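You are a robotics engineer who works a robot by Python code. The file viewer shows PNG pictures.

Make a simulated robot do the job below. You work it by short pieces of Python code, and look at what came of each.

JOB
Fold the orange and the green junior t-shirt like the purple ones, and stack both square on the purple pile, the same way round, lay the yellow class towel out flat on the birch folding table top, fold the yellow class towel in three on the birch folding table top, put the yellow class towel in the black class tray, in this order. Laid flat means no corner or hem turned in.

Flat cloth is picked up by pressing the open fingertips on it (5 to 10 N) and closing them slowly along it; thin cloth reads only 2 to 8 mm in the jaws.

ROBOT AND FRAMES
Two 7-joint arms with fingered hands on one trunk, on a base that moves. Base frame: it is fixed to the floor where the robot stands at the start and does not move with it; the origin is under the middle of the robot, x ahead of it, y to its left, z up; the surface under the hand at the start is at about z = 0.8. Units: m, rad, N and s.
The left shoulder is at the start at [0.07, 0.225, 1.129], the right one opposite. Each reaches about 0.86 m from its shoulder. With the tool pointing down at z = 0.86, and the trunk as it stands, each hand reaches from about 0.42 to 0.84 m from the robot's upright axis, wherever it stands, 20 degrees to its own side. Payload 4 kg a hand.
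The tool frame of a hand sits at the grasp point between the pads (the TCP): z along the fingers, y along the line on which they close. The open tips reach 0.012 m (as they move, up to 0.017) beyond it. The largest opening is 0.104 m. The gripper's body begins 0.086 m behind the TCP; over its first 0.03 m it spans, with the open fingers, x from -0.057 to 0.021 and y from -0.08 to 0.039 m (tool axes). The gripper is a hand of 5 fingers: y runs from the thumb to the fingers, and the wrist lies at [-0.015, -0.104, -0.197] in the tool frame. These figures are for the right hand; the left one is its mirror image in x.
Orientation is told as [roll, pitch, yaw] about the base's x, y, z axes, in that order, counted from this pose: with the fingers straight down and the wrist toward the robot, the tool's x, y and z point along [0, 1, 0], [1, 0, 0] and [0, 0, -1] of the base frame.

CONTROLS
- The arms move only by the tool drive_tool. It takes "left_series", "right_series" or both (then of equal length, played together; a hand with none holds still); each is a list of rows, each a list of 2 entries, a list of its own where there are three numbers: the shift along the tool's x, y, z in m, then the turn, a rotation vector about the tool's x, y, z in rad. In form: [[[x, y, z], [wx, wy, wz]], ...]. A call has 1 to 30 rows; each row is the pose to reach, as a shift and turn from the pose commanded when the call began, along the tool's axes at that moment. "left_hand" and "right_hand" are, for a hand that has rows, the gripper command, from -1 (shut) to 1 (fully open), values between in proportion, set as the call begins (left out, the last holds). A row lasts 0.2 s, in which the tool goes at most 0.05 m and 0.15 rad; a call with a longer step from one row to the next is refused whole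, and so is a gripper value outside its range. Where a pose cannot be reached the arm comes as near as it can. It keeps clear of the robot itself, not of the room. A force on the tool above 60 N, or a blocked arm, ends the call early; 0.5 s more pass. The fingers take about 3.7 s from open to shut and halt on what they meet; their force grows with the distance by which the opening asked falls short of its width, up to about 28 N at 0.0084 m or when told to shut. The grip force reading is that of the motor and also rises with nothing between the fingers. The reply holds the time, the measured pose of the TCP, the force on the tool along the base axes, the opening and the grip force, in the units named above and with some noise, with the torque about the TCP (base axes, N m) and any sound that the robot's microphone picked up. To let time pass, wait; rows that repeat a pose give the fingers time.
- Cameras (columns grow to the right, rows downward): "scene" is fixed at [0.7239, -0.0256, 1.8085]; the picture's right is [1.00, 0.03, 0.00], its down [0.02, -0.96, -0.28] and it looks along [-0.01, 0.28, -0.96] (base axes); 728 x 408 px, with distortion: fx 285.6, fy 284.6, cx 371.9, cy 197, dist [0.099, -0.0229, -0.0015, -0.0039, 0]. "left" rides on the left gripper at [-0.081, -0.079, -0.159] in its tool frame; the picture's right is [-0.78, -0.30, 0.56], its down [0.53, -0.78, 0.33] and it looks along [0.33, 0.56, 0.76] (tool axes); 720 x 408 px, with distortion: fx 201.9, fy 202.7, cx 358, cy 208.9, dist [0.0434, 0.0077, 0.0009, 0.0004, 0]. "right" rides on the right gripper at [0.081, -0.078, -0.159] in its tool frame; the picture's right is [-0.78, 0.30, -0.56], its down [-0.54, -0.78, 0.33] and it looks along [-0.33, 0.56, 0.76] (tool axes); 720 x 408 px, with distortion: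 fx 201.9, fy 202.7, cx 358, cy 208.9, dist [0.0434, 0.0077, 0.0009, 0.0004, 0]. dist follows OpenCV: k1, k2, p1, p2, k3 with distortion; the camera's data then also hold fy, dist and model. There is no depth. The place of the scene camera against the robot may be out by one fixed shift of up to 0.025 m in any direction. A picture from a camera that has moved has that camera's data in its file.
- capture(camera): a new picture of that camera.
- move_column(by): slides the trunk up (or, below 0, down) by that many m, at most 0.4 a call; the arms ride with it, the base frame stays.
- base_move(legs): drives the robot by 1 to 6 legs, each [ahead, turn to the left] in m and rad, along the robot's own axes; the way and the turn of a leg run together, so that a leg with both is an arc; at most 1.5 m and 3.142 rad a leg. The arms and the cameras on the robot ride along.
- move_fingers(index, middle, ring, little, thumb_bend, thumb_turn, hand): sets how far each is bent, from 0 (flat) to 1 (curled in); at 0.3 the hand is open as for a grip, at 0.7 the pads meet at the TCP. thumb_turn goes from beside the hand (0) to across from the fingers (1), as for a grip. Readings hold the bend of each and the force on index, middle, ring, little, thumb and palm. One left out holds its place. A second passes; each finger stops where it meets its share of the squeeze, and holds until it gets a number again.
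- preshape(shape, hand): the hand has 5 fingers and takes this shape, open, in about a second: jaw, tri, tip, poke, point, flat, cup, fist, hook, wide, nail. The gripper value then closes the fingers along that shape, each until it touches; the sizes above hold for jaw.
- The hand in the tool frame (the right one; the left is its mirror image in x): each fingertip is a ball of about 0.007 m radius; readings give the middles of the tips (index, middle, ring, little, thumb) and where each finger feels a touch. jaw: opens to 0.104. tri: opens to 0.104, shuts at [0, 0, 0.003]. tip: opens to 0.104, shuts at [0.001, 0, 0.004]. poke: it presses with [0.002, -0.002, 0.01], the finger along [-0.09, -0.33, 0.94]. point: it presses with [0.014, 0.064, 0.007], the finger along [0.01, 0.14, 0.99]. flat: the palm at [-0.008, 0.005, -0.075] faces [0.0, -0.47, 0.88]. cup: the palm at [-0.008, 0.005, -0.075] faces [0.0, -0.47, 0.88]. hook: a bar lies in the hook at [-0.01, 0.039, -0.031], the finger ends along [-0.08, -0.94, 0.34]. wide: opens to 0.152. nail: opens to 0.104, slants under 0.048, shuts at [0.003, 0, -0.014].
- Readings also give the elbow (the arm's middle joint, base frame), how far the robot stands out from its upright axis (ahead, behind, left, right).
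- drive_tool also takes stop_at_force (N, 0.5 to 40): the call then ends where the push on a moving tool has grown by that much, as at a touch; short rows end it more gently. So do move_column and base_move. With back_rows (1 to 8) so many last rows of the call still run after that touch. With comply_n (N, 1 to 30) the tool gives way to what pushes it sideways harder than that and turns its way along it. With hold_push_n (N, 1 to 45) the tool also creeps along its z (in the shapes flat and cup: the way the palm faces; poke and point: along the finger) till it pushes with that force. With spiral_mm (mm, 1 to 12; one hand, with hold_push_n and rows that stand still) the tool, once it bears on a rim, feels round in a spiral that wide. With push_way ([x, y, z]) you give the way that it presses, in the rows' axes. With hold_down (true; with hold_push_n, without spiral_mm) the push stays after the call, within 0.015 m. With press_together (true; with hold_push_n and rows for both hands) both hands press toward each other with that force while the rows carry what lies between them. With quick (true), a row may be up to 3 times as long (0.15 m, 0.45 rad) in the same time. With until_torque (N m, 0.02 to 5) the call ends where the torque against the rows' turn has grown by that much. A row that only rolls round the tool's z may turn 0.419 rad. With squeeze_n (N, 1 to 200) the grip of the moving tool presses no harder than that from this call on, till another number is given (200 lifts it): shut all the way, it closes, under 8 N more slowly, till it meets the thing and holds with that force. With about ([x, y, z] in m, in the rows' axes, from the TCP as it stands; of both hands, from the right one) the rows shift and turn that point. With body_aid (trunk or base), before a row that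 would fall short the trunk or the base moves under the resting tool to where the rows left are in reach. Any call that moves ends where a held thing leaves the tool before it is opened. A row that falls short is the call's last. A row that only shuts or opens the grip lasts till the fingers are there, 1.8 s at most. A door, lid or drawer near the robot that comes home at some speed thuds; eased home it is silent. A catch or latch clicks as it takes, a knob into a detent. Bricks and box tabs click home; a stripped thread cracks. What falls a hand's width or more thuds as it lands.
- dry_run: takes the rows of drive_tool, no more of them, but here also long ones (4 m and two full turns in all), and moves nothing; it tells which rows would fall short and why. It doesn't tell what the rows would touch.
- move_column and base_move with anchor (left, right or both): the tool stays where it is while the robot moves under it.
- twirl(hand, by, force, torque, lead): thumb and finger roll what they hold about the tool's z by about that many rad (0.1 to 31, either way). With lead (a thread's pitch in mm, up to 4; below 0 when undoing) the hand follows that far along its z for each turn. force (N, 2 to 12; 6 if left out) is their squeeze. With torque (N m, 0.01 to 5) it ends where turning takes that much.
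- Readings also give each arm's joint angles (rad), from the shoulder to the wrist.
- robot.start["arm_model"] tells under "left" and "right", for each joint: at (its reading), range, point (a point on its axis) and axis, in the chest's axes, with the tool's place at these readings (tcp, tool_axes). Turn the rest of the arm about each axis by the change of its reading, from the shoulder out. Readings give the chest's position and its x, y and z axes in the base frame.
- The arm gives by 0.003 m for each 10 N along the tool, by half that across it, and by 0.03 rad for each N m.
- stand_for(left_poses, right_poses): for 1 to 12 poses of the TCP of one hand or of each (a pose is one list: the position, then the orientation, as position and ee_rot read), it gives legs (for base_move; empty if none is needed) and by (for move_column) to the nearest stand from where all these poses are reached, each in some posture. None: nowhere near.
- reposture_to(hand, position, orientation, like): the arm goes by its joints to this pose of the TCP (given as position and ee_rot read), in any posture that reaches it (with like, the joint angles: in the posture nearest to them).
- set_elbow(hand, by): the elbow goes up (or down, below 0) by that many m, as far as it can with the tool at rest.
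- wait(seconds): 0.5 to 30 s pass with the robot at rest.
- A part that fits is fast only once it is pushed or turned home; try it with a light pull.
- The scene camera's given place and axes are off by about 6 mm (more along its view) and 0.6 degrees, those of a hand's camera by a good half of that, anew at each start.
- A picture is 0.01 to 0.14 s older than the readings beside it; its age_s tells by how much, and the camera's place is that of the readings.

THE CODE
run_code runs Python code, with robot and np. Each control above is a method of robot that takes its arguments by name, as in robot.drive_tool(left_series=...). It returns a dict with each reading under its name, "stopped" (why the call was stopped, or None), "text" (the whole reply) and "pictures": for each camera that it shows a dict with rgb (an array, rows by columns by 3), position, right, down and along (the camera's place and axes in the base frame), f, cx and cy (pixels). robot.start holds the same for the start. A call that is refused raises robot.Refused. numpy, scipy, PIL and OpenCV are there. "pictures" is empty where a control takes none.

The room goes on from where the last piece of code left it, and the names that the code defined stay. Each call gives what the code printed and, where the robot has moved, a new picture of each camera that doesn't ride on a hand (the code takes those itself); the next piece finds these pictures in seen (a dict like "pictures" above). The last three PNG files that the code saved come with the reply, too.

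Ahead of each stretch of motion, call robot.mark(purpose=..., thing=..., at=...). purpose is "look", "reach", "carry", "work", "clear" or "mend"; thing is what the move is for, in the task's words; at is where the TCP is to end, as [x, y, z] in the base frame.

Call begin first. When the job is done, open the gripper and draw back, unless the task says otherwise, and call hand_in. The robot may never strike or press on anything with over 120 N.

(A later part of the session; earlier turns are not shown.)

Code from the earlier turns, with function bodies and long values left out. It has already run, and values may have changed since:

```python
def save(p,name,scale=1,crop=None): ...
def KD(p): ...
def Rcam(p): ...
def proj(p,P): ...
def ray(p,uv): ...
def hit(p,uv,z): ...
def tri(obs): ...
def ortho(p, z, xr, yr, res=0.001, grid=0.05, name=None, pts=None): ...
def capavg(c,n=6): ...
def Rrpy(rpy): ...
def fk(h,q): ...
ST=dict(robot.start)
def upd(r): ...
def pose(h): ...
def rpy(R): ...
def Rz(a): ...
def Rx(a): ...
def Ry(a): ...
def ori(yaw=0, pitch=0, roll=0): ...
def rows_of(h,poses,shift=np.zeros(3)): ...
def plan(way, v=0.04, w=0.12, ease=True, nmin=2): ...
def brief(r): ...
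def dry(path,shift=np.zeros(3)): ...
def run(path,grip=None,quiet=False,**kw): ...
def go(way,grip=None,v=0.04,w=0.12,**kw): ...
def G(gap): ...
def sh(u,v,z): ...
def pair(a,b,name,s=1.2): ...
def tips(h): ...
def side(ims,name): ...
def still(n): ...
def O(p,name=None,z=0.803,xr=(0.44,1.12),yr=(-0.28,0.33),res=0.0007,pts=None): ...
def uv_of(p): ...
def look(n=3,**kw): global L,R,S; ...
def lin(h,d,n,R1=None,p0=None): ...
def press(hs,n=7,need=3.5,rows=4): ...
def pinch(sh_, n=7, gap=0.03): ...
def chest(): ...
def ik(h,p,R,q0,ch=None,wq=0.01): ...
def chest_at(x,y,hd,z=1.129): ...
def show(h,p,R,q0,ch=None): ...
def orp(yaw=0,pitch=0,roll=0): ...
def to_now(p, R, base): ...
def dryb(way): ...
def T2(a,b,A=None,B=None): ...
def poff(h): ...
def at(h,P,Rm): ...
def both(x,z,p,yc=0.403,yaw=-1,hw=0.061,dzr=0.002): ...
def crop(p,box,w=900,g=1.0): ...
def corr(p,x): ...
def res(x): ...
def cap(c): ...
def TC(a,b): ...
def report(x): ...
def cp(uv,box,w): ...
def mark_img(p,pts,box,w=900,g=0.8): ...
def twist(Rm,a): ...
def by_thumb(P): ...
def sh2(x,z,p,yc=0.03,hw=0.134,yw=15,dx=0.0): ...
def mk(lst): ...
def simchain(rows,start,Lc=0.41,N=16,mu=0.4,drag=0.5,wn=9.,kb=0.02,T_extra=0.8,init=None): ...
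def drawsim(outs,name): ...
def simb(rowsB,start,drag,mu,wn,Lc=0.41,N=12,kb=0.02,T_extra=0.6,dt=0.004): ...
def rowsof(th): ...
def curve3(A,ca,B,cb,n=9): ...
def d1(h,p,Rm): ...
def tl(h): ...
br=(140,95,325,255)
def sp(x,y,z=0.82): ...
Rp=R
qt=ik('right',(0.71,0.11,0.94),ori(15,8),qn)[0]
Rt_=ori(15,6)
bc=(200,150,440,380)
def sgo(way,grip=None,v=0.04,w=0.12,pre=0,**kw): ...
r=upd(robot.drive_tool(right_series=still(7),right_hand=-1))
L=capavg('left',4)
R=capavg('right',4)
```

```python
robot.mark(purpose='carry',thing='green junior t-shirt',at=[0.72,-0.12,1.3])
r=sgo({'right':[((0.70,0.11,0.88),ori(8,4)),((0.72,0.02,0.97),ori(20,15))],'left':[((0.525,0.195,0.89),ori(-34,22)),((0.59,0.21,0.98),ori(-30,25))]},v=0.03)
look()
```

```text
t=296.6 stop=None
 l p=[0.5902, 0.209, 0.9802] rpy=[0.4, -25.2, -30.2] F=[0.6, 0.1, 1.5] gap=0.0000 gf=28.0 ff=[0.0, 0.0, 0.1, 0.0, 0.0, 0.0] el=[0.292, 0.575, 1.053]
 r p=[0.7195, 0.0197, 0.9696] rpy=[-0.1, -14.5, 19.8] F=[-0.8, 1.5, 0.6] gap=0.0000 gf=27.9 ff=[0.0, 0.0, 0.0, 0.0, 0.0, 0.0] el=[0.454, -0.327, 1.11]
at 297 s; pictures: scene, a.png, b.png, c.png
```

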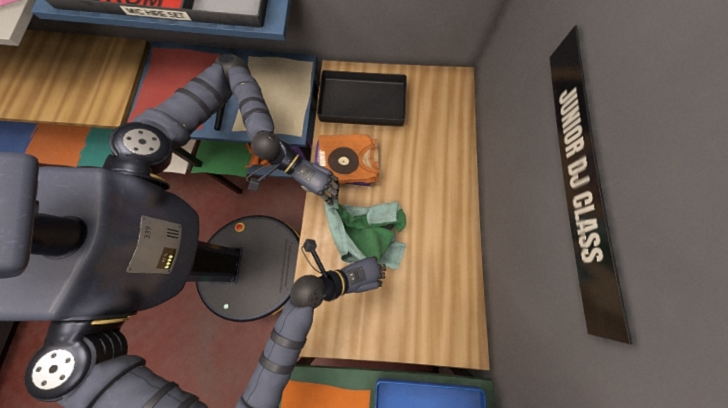

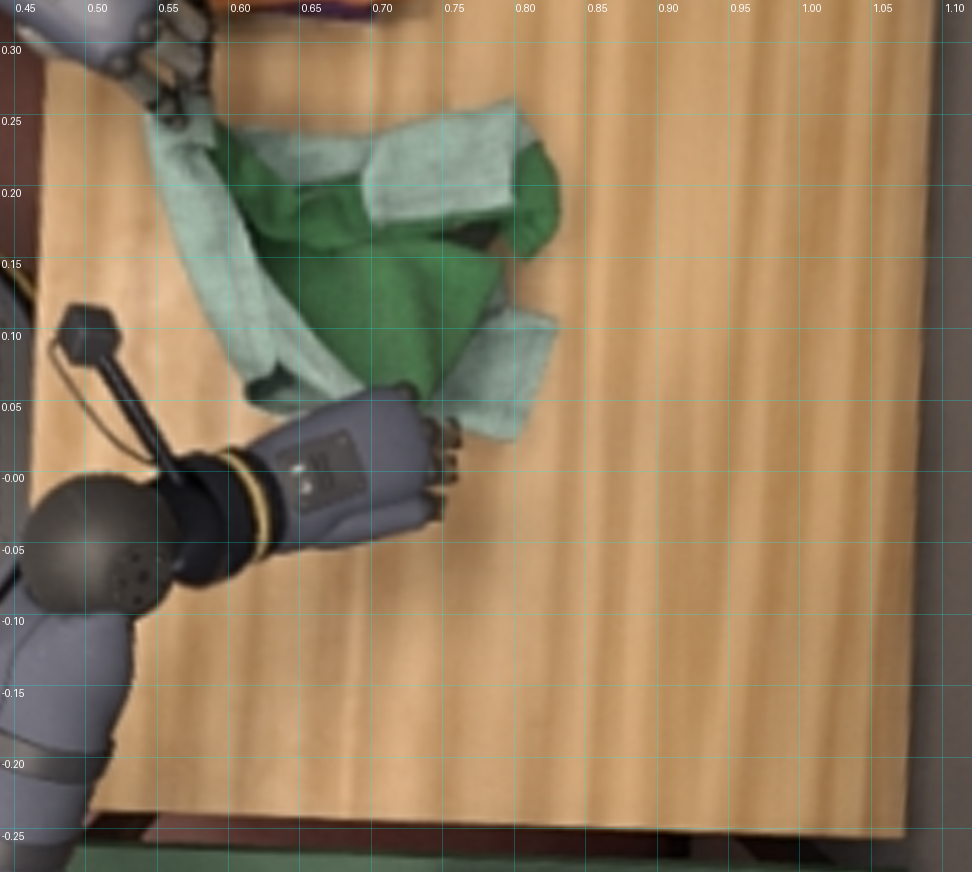

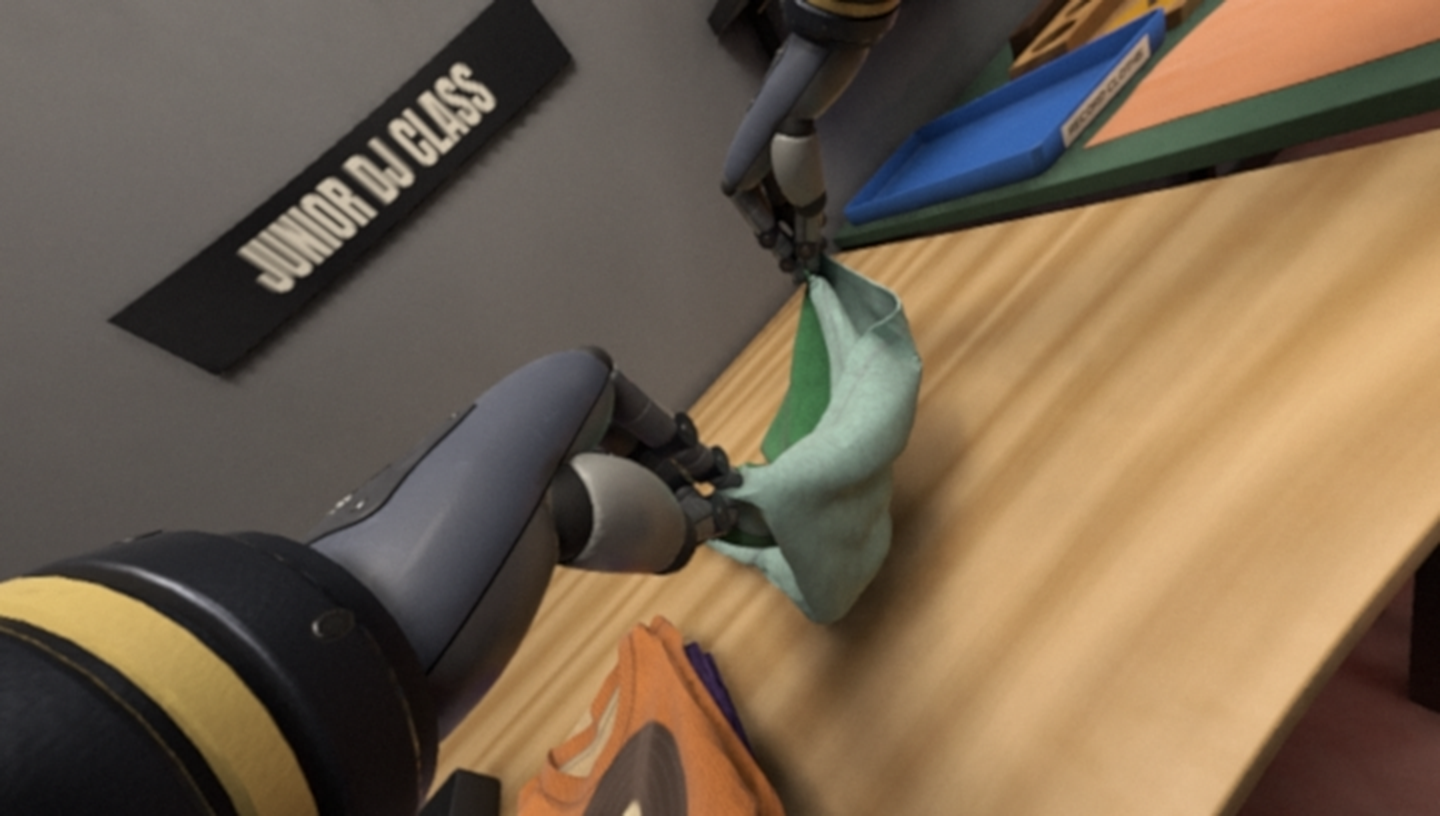

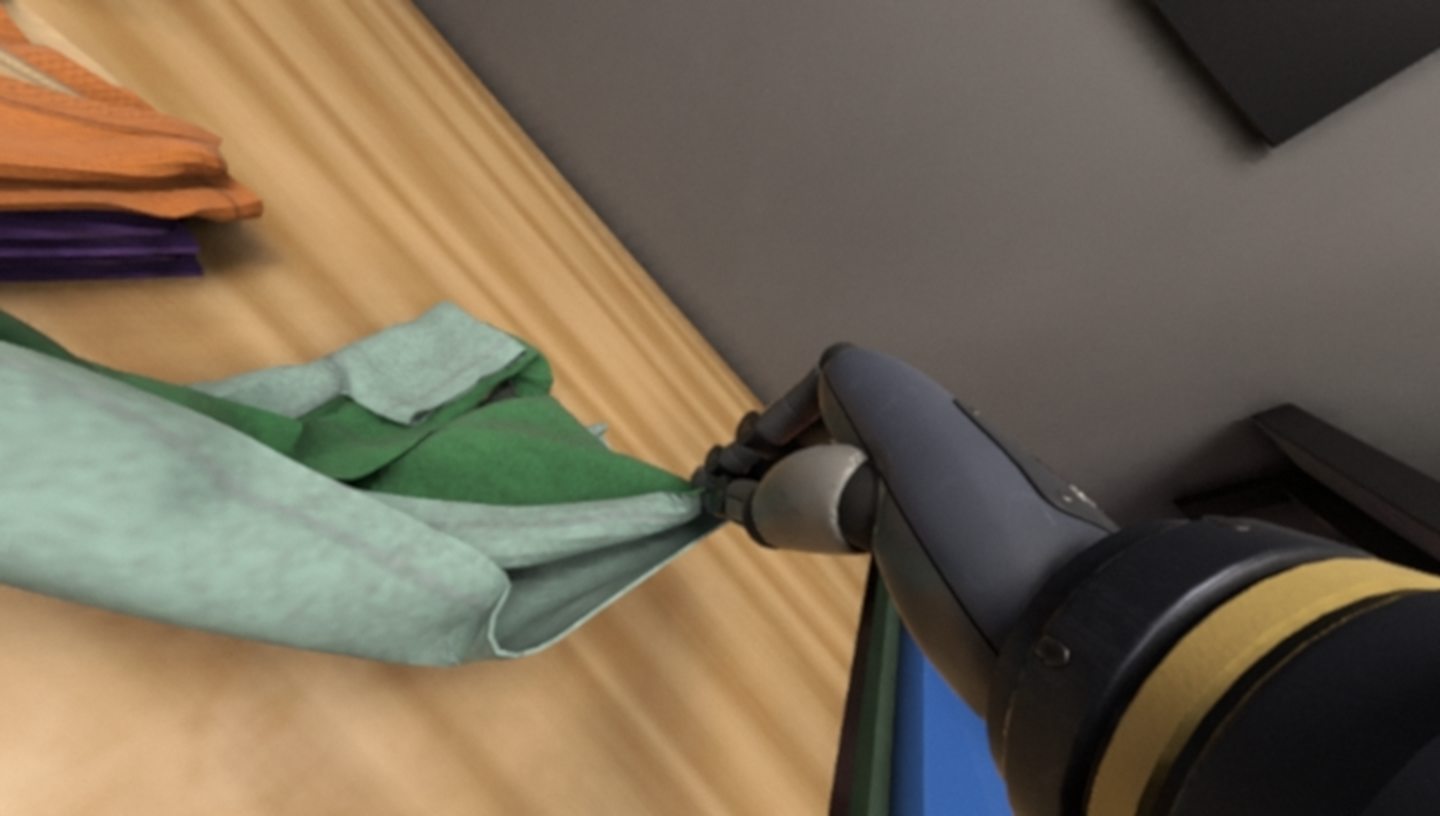

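```python
r=sgo({'right':[((0.73,-0.06,1.08),ori(18,32)),((0.73,-0.105,1.2),ori(12,50))],'left':[((0.68,0.2,1.09),ori(-22,38)),((0.73,0.18,1.2),ori(-12,52))]},v=0.04)
look()
```

```text
t=299.3 stop=None
 l p=[0.7304, 0.181, 1.1994] rpy=[-0.4, -51.7, -11.7] F=[0.6, 0.7, 1.7] gap=0.0000 gf=28.2 ff=[0.0, 0.1, 0.0, 0.1, 0.0, 0.0] el=[0.417, 0.484, 1.074]
 r p=[0.7306, -0.1056, 1.1995] rpy=[0.3, -50.3, 12.0] F=[-0.3, 2.5, 1.0] gap=0.0000 gf=27.9 ff=[0.1, 0.1, 0.0, 0.0, 0.0, 0.1] el=[0.376, -0.423, 1.146]
at 300 s; pictures: scene, a.png, b.png, c.png
```

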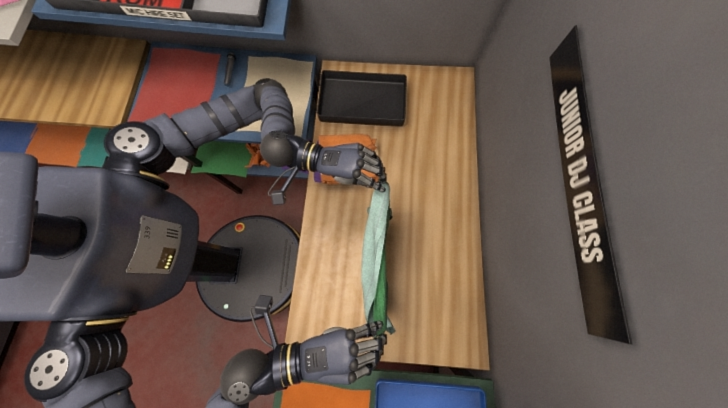

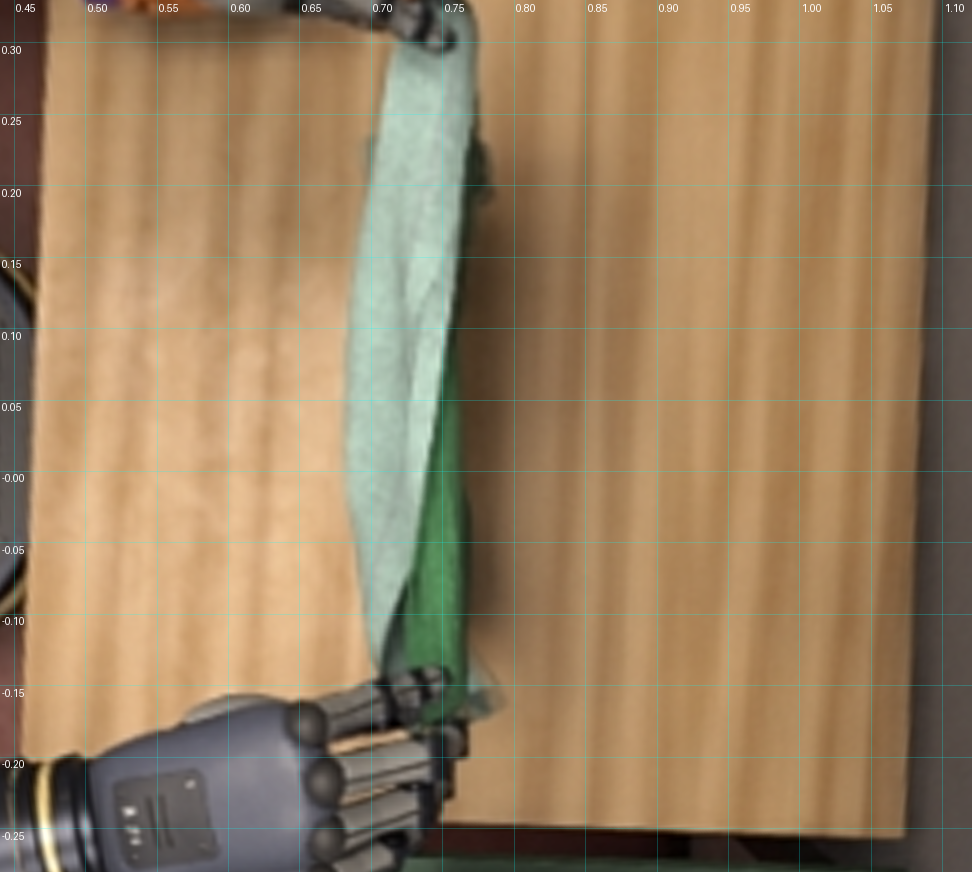

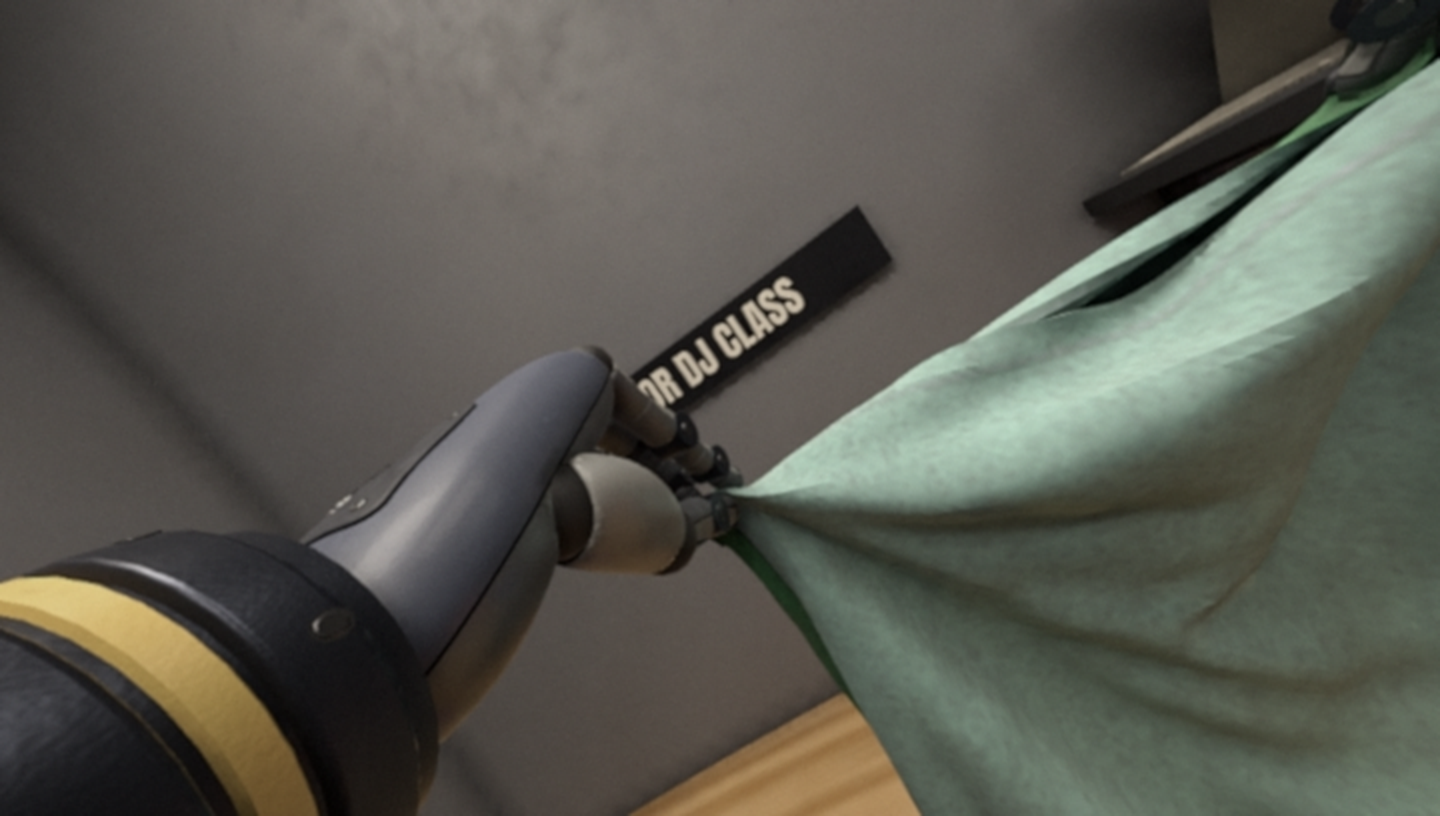

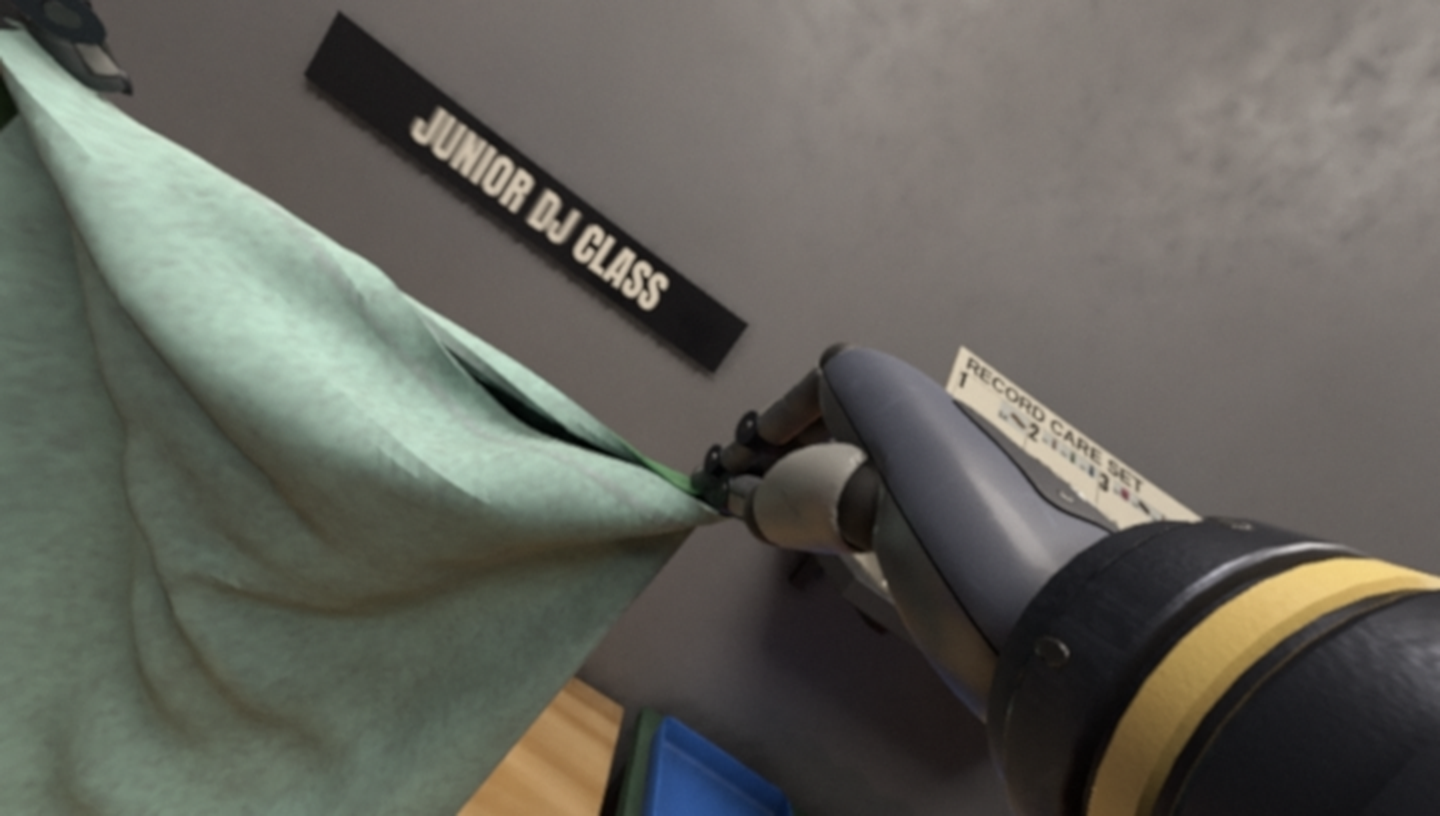

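```python
def hem2(x,z,p,yw=14,yc=0.032,hw=0.151,dx=0.0,dz=0.0):
    return ((x,yc+hw,z),ori(-yw,p)),((x+dx,yc-hw,z+dz),ori(yw,p))
robot.mark(purpose='carry',thing='green junior t-shirt',at=[0.425,0.183,1.02])
r=sgo(mk([hem2(0.68,1.25,52,dz=0.01,hw=0.149),hem2(0.62,1.26,50,yw=16,dz=0.02)]),v=0.035)
r=upd(robot.base_move(legs=[[-0.195,0.0]]));brief(r)
print(ST['chest position'])
S=capavg('scene',2)
```

```text
t=302.5 stop=None
 l p=[0.6191, 0.1833, 1.2596] rpy=[0.4, -50.0, -16.0] F=[-0.1, -1.1, 0.3] gap=0.0000 gf=28.3 ff=[0.1, 0.1, 0.0, 0.0, 0.0, 0.0] el=[0.405, 0.506, 1.122]
 r p=[0.6198, -0.1185, 1.28] rpy=[0.0, -49.8, 15.7] F=[0.8, 3.6, 2.1] gap=0.0000 gf=28.4 ff=[0.1, 0.1, 0.1, 0.1, 0.0, 0.0] el=[0.325, -0.453, 1.184]
t=304.7 stop=None
 l p=[0.4282, 0.1807, 1.259] rpy=[0.4, -50.2, -16.1] F=[0.5, -1.4, 2.7] gap=0.0000 gf=27.8 ff=[0.0, 0.0, 0.0, 0.0, 0.0, 0.1] el=[0.213, 0.504, 1.121]
 r p=[0.4275, -0.1207, 1.2795] rpy=[0.1, -49.7, 15.6] F=[-0.3, 4.3, 2.7] gap=0.0000 gf=27.9 ff=[0.1, 0.1, 0.1, 0.0, 0.0, 0.0] el=[0.131, -0.455, 1.184]
[-0.0978, 0.0543, 1.1285]
at 305 s; pictures: scene
```

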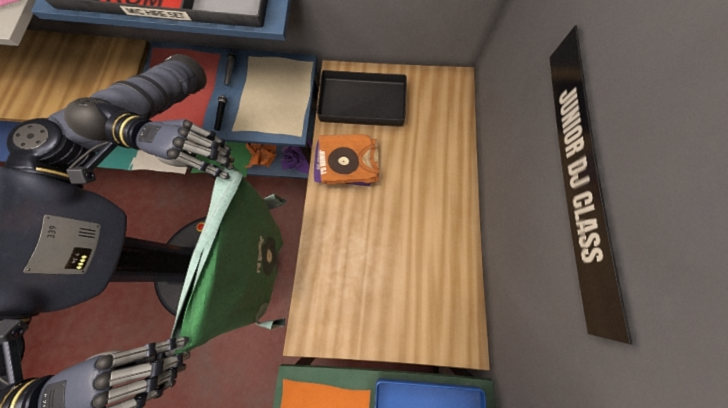

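```python
S=capavg('scene',4);crop(S,(150,130,350,380),700,0.7).save('a.png')
robot.mark(purpose='carry',thing='green junior t-shirt',at=[0.66,0.183,0.85])
w=mk([hem2(0.425,1.12,42,yw=16,dz=0.02),hem2(0.435,0.99,32,yw=16,dz=0.02),hem2(0.49,0.905,24,dz=0.012,dx=0.012),hem2(0.57,0.865,18,dz=0.005,dx=0.018),hem2(0.665,0.85,16,dx=0.02)])
r=sgo(w,v=0.035)
S=capavg('scene',3);O(S,'b.png',xr=(0.35,0.9))
```

```text
t=313.3 stop=None
 l p=[0.6641, 0.183, 0.85] rpy=[-0.1, -16.1, -14.0] F=[-1.6, -0.4, 0.4] gap=0.0000 gf=28.5 ff=[0.0, 0.0, 0.0, 0.0, 0.1, 0.0] el=[0.253, 0.399, 1.006]
 r p=[0.6854, -0.1187, 0.8507] rpy=[0.1, -16.3, 14.1] F=[-1.5, 3.4, 1.0] gap=0.0000 gf=28.2 ff=[0.1, 0.0, 0.0, 0.1, 0.0, 0.0] el=[0.266, -0.309, 1.072]
at 314 s; pictures: scene, a.png, b.png
```

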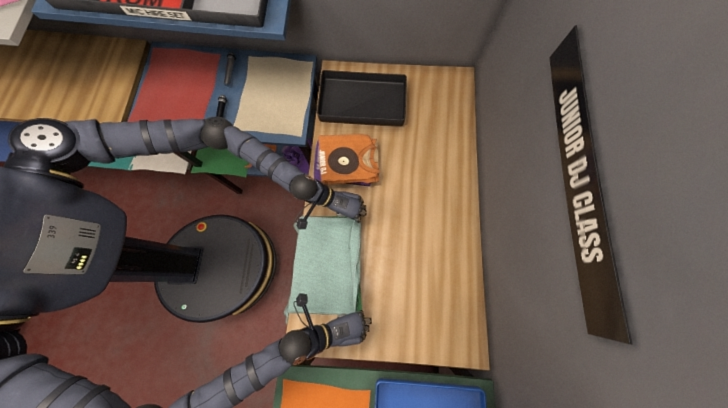

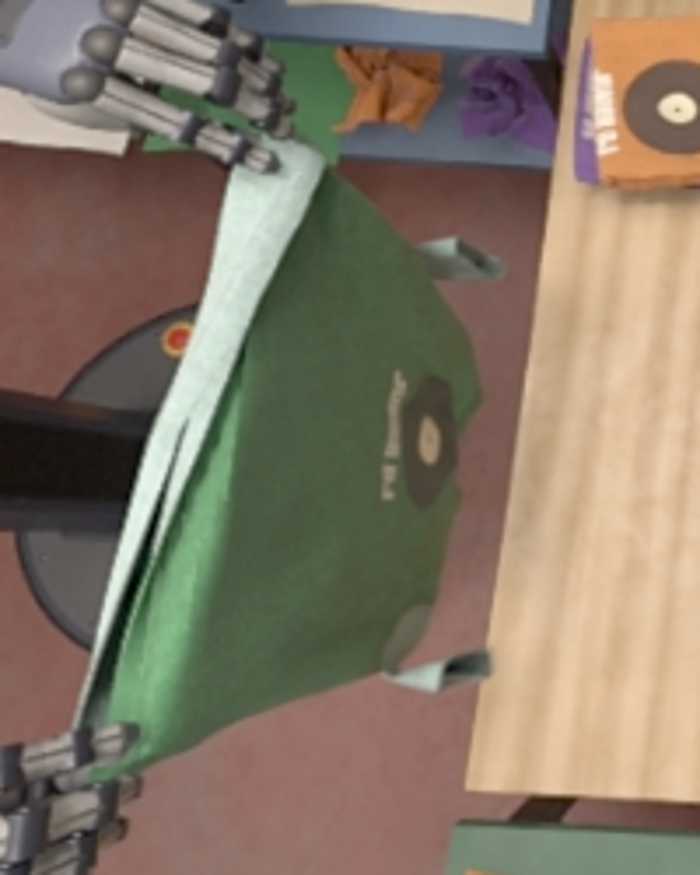

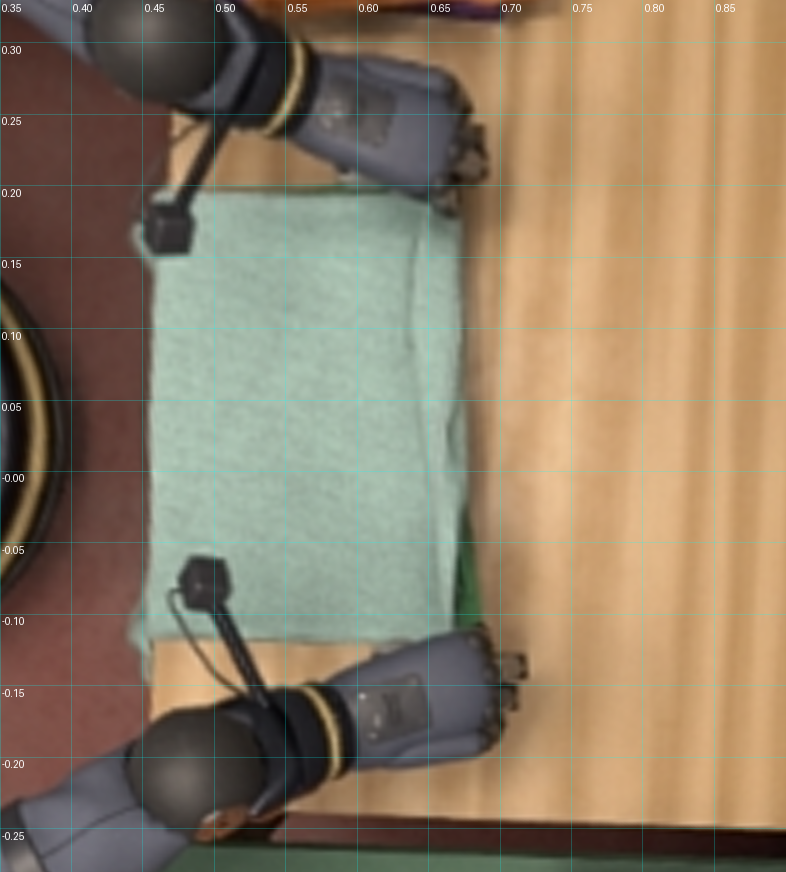

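```python
robot.mark(purpose='carry',thing='green junior t-shirt',at=[0.935,0.183,0.85])
r=upd(robot.base_move(legs=[[0.27,0.0]]));brief(r)
print(ST['chest position'],ST['chest axes'][0])
look()
```

```text
t=315.9 stop=None
 l p=[0.93, 0.1812, 0.8524] rpy=[0.0, -16.4, -14.2] F=[1.2, -0.2, 0.2] gap=0.0000 gf=28.0 ff=[0.1, 0.0, 0.0, 0.1, 0.0, 0.0] el=[0.521, 0.399, 1.006]
 r p=[0.9501, -0.1202, 0.8526] rpy=[0.0, -16.5, 14.0] F=[-0.6, 2.1, 0.8] gap=0.0000 gf=27.9 ff=[0.0, 0.1, 0.0, 0.1, 0.1, 0.0] el=[0.532, -0.31, 1.072]
[0.1664, 0.0546, 1.129] [1.0, -0.0002, 0.0015]
at 316 s; pictures: scene, a.png, b.png, c.png
```

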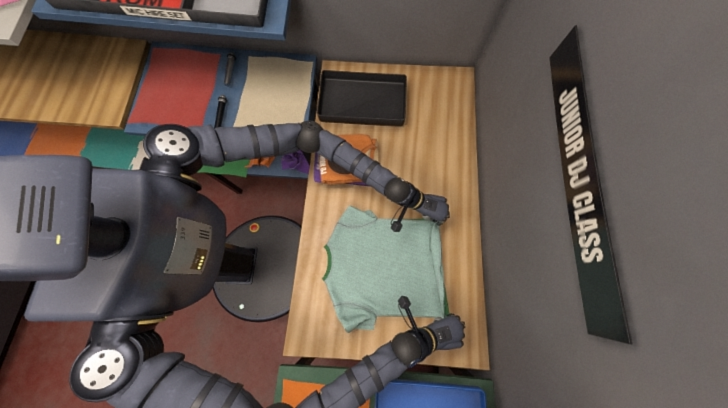

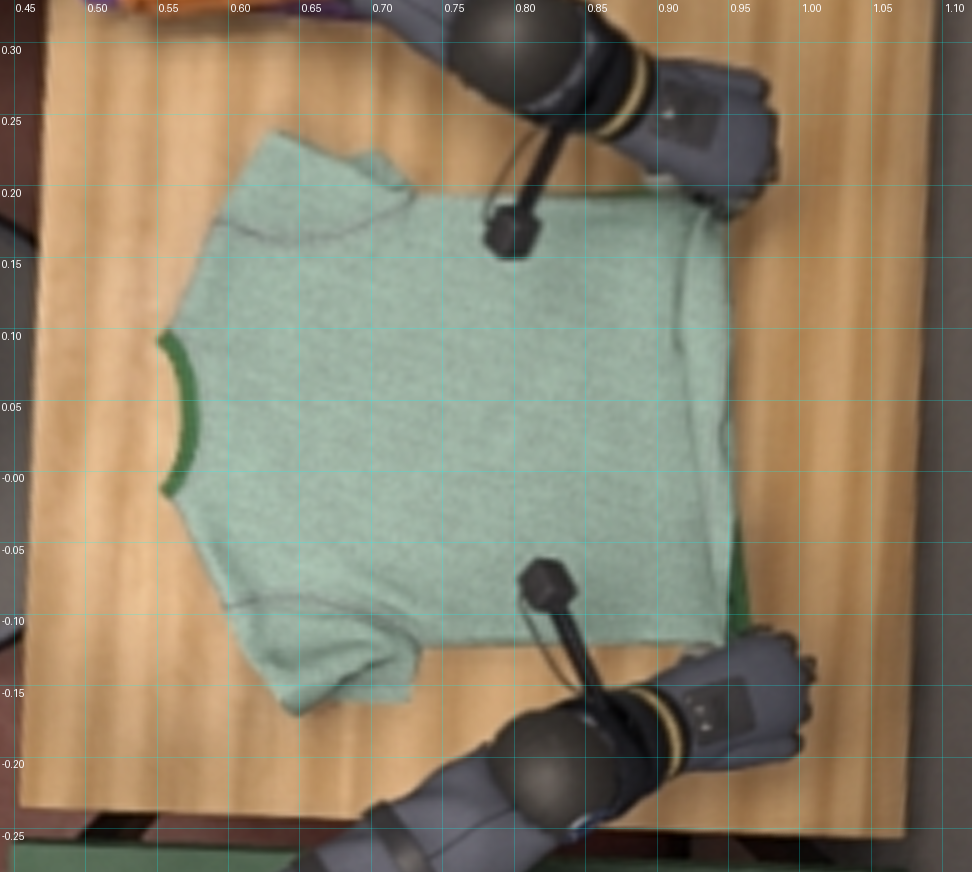

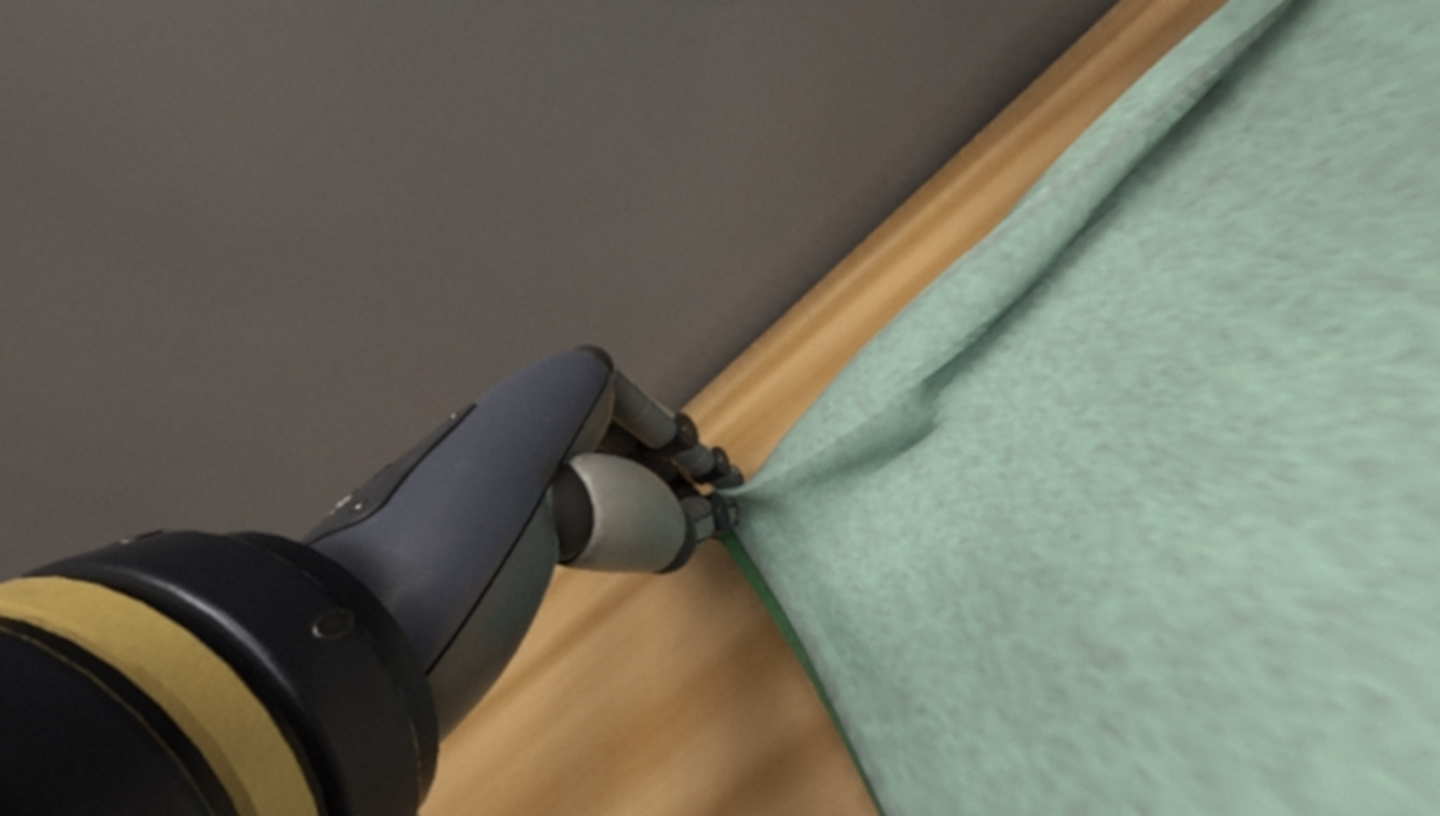

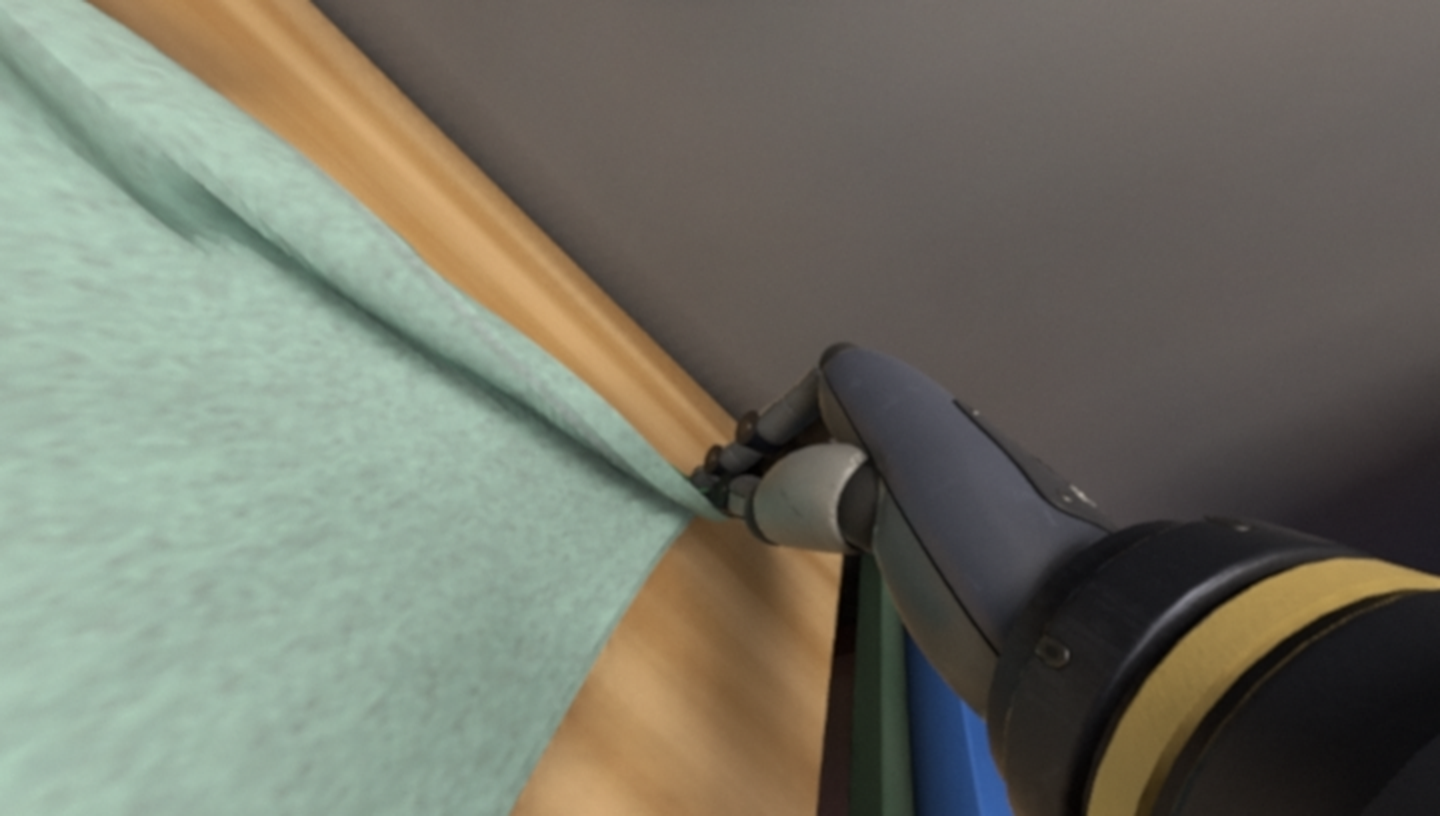

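```python
robot.mark(purpose='carry',thing='green junior t-shirt',at=[0.938,0.185,0.82])
r=sgo({'left':[((0.936,0.185,0.821),ori(-14,8))],'right':[((0.961,-0.122,0.824),ori(14,14))]},v=0.015,quiet=True)
robot.mark(purpose='reach',thing='green junior t-shirt',at=[0.648,-0.138,0.815])
p0,R0=pose('left')
path=lin('left',[0.016,-0.002,-0.001],5)
pe=path[-1][0]
path+= [(pe+np.array([0.012*i,0,0.001*i*i]),R0) for i in (1,2,3)]
t=dry({'left':path});print(t.split('\n')[0])
r=run({'left':path},{'left':G(0.036)},quiet=True)
r=sgo({'left':[((0.975,0.18,0.87),ori(-16,12)),((0.83,0.10,0.92),ori(-35,6)),((0.69,-0.06,0.90),ori(-60,2))]},v=0.04)
look()
```

```text
every row is in reach
t=323.3 stop=None
 l p=[0.6895, -0.0597, 0.9004] rpy=[0.0, -1.8, -60.2] F=[2.0, 0.8, 0.2] gap=0.0382 gf=0.1 ff=[0.0, 0.0, 0.0, 0.0, 0.0, 0.0] el=[0.548, 0.331, 1.028]
 r p=[0.9623, -0.1222, 0.8227] rpy=[-0.2, -14.0, 14.1] F=[0.6, -0.3, 1.8] gap=0.0000 gf=27.5 ff=[0.0, 0.0, 0.1, 0.1, 0.0, 0.0] el=[0.54, -0.284, 1.059]
at 323 s; pictures: scene, a.png, b.png, c.png
```

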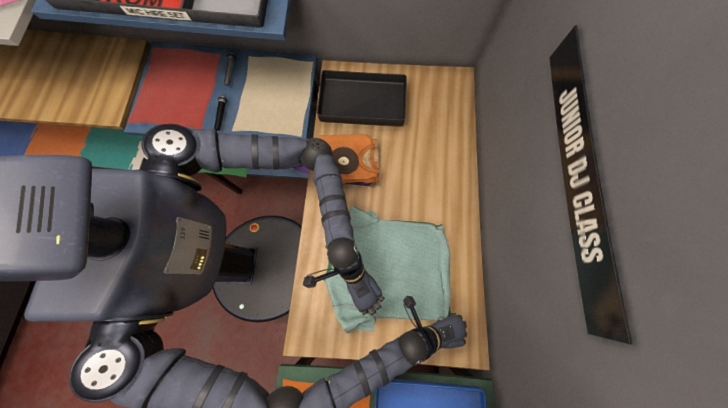

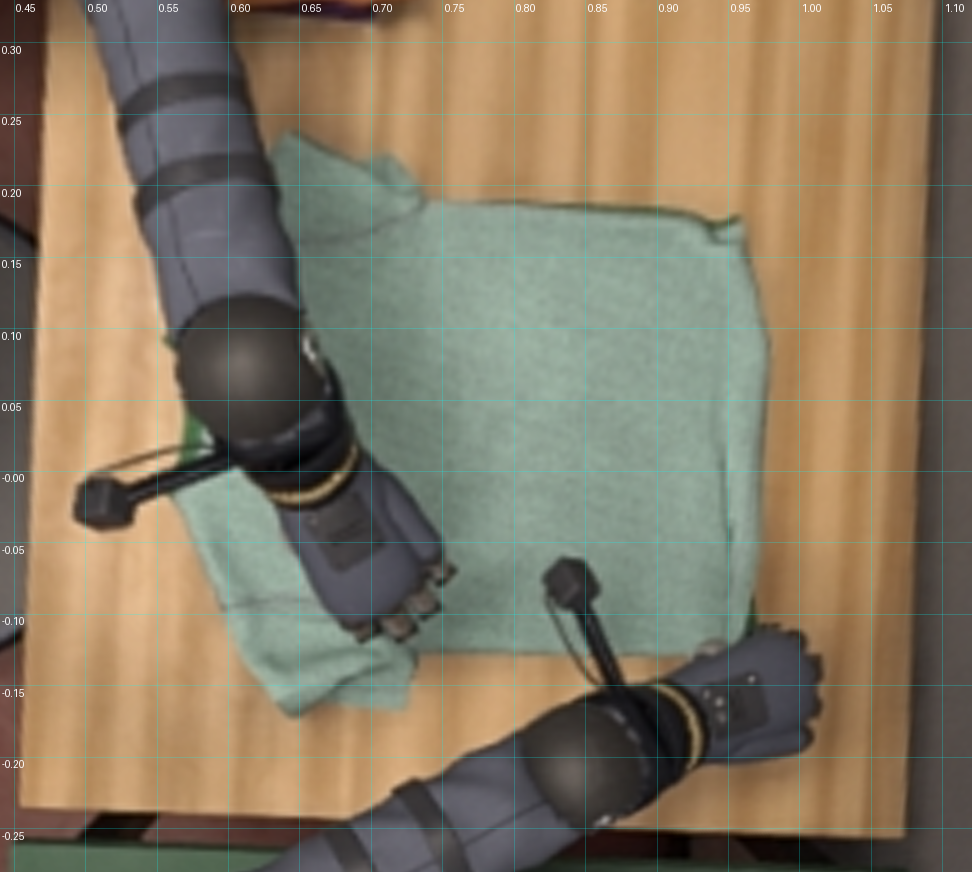

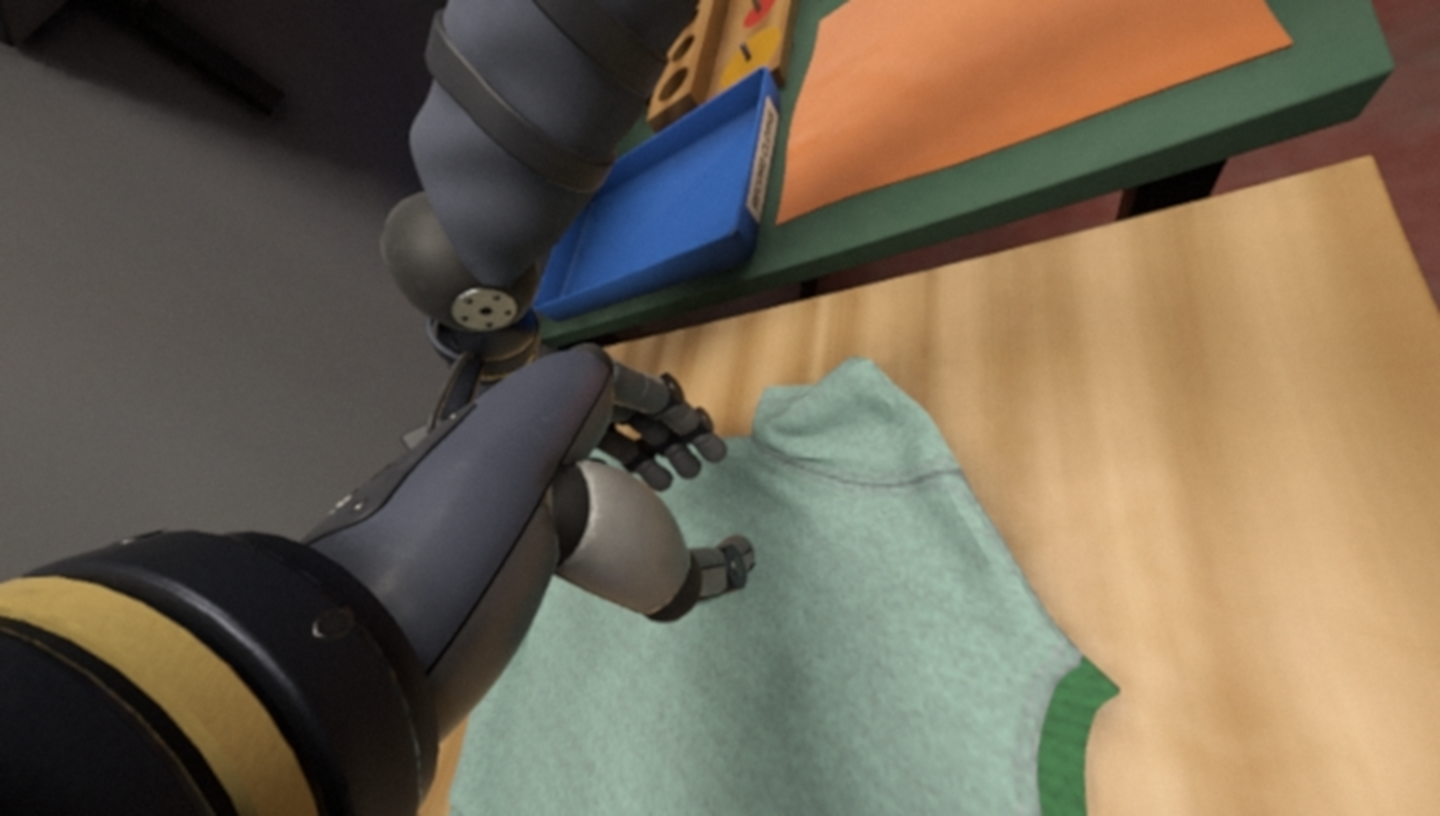

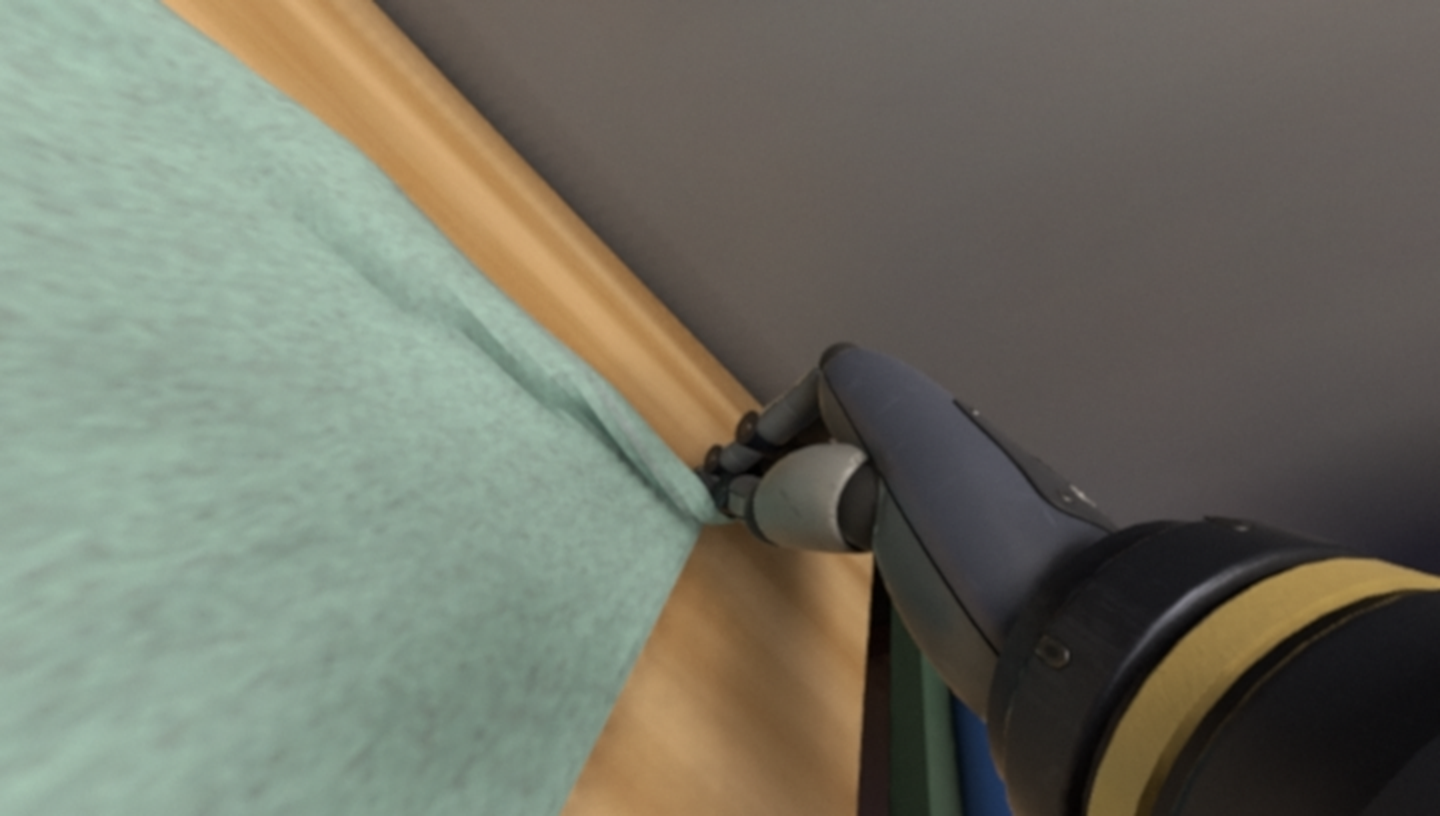

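```python
print(tri([(L,np.array((860,360))/2),(S,sp(0.645,-0.171,0.803))]))
robot.mark(purpose='reach',thing='green junior t-shirt',at=[0.648,-0.132,0.815])
r=sgo({'left':[((0.652,-0.125,0.86),ori(-75,0)),((0.648,-0.132,0.819),ori(-78,0))]},v=0.03,quiet=True)
print(tips('left'))
press(['left'],n=8,need=4.5)
pinch({'left':-0.016},n=8,gap=0.038)
print(tl('left'))
look()
```

```text
(array([ 0.64738   , -0.16724143,  0.82300565]), [array([ 0.5, -0.6]), array([ 0.3, -0.3])])
[[ 0.64835438 -0.15774323  0.81415061]
 [ 0.66493672 -0.15446807  0.81455001]
 [ 0.68070973 -0.1507617   0.8187506 ]
 [ 0.69579074 -0.14906112  0.83014758]
 [ 0.64426784 -0.10757909  0.8163504 ]]
t=327.1 stop=None
 l p=[0.6485, -0.1329, 0.8144] rpy=[0.0, -0.6, -77.8] F=[1.6, 0.0, 6.5] gap=0.0359 gf=0.0 ff=[0.1, 0.0, 0.1, 0.0, 0.1, 0.0] el=[0.539, 0.267, 0.992]
 r p=[0.9619, -0.1222, 0.8231] rpy=[-0.2, -14.0, 14.1] F=[0.6, 0.4, 2.1] gap=0.0000 gf=28.1 ff=[0.0, 0.1, 0.0, 0.0, 0.1, 0.0] el=[0.54, -0.284, 1.059]
t=329.3 stop=None
 l p=[0.6461, -0.1173, 0.8146] rpy=[0.1, -0.5, -77.8] F=[1.8, 0.7, 8.1] gap=0.0000 gf=27.9 ff=[0.1, 0.1, 0.1, 0.0, 0.1, 0.1] el=[0.538, 0.282, 0.99]
 r p=[0.9618, -0.1218, 0.8233] rpy=[-0.2, -14.0, 14.2] F=[0.5, 0.5, 1.9] gap=0.0000 gf=27.4 ff=[0.0, 0.0, 0.1, 0.0, 0.1, 0.0] el=[0.54, -0.284, 1.059]
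[[-0.0081, 0.0055, 0.0034], [0.0084, 0.0046, 0.0039], [-0.0015, -0.0071, 0.0033]]
at 330 s; pictures: scene, a.png, b.png, c.png
```

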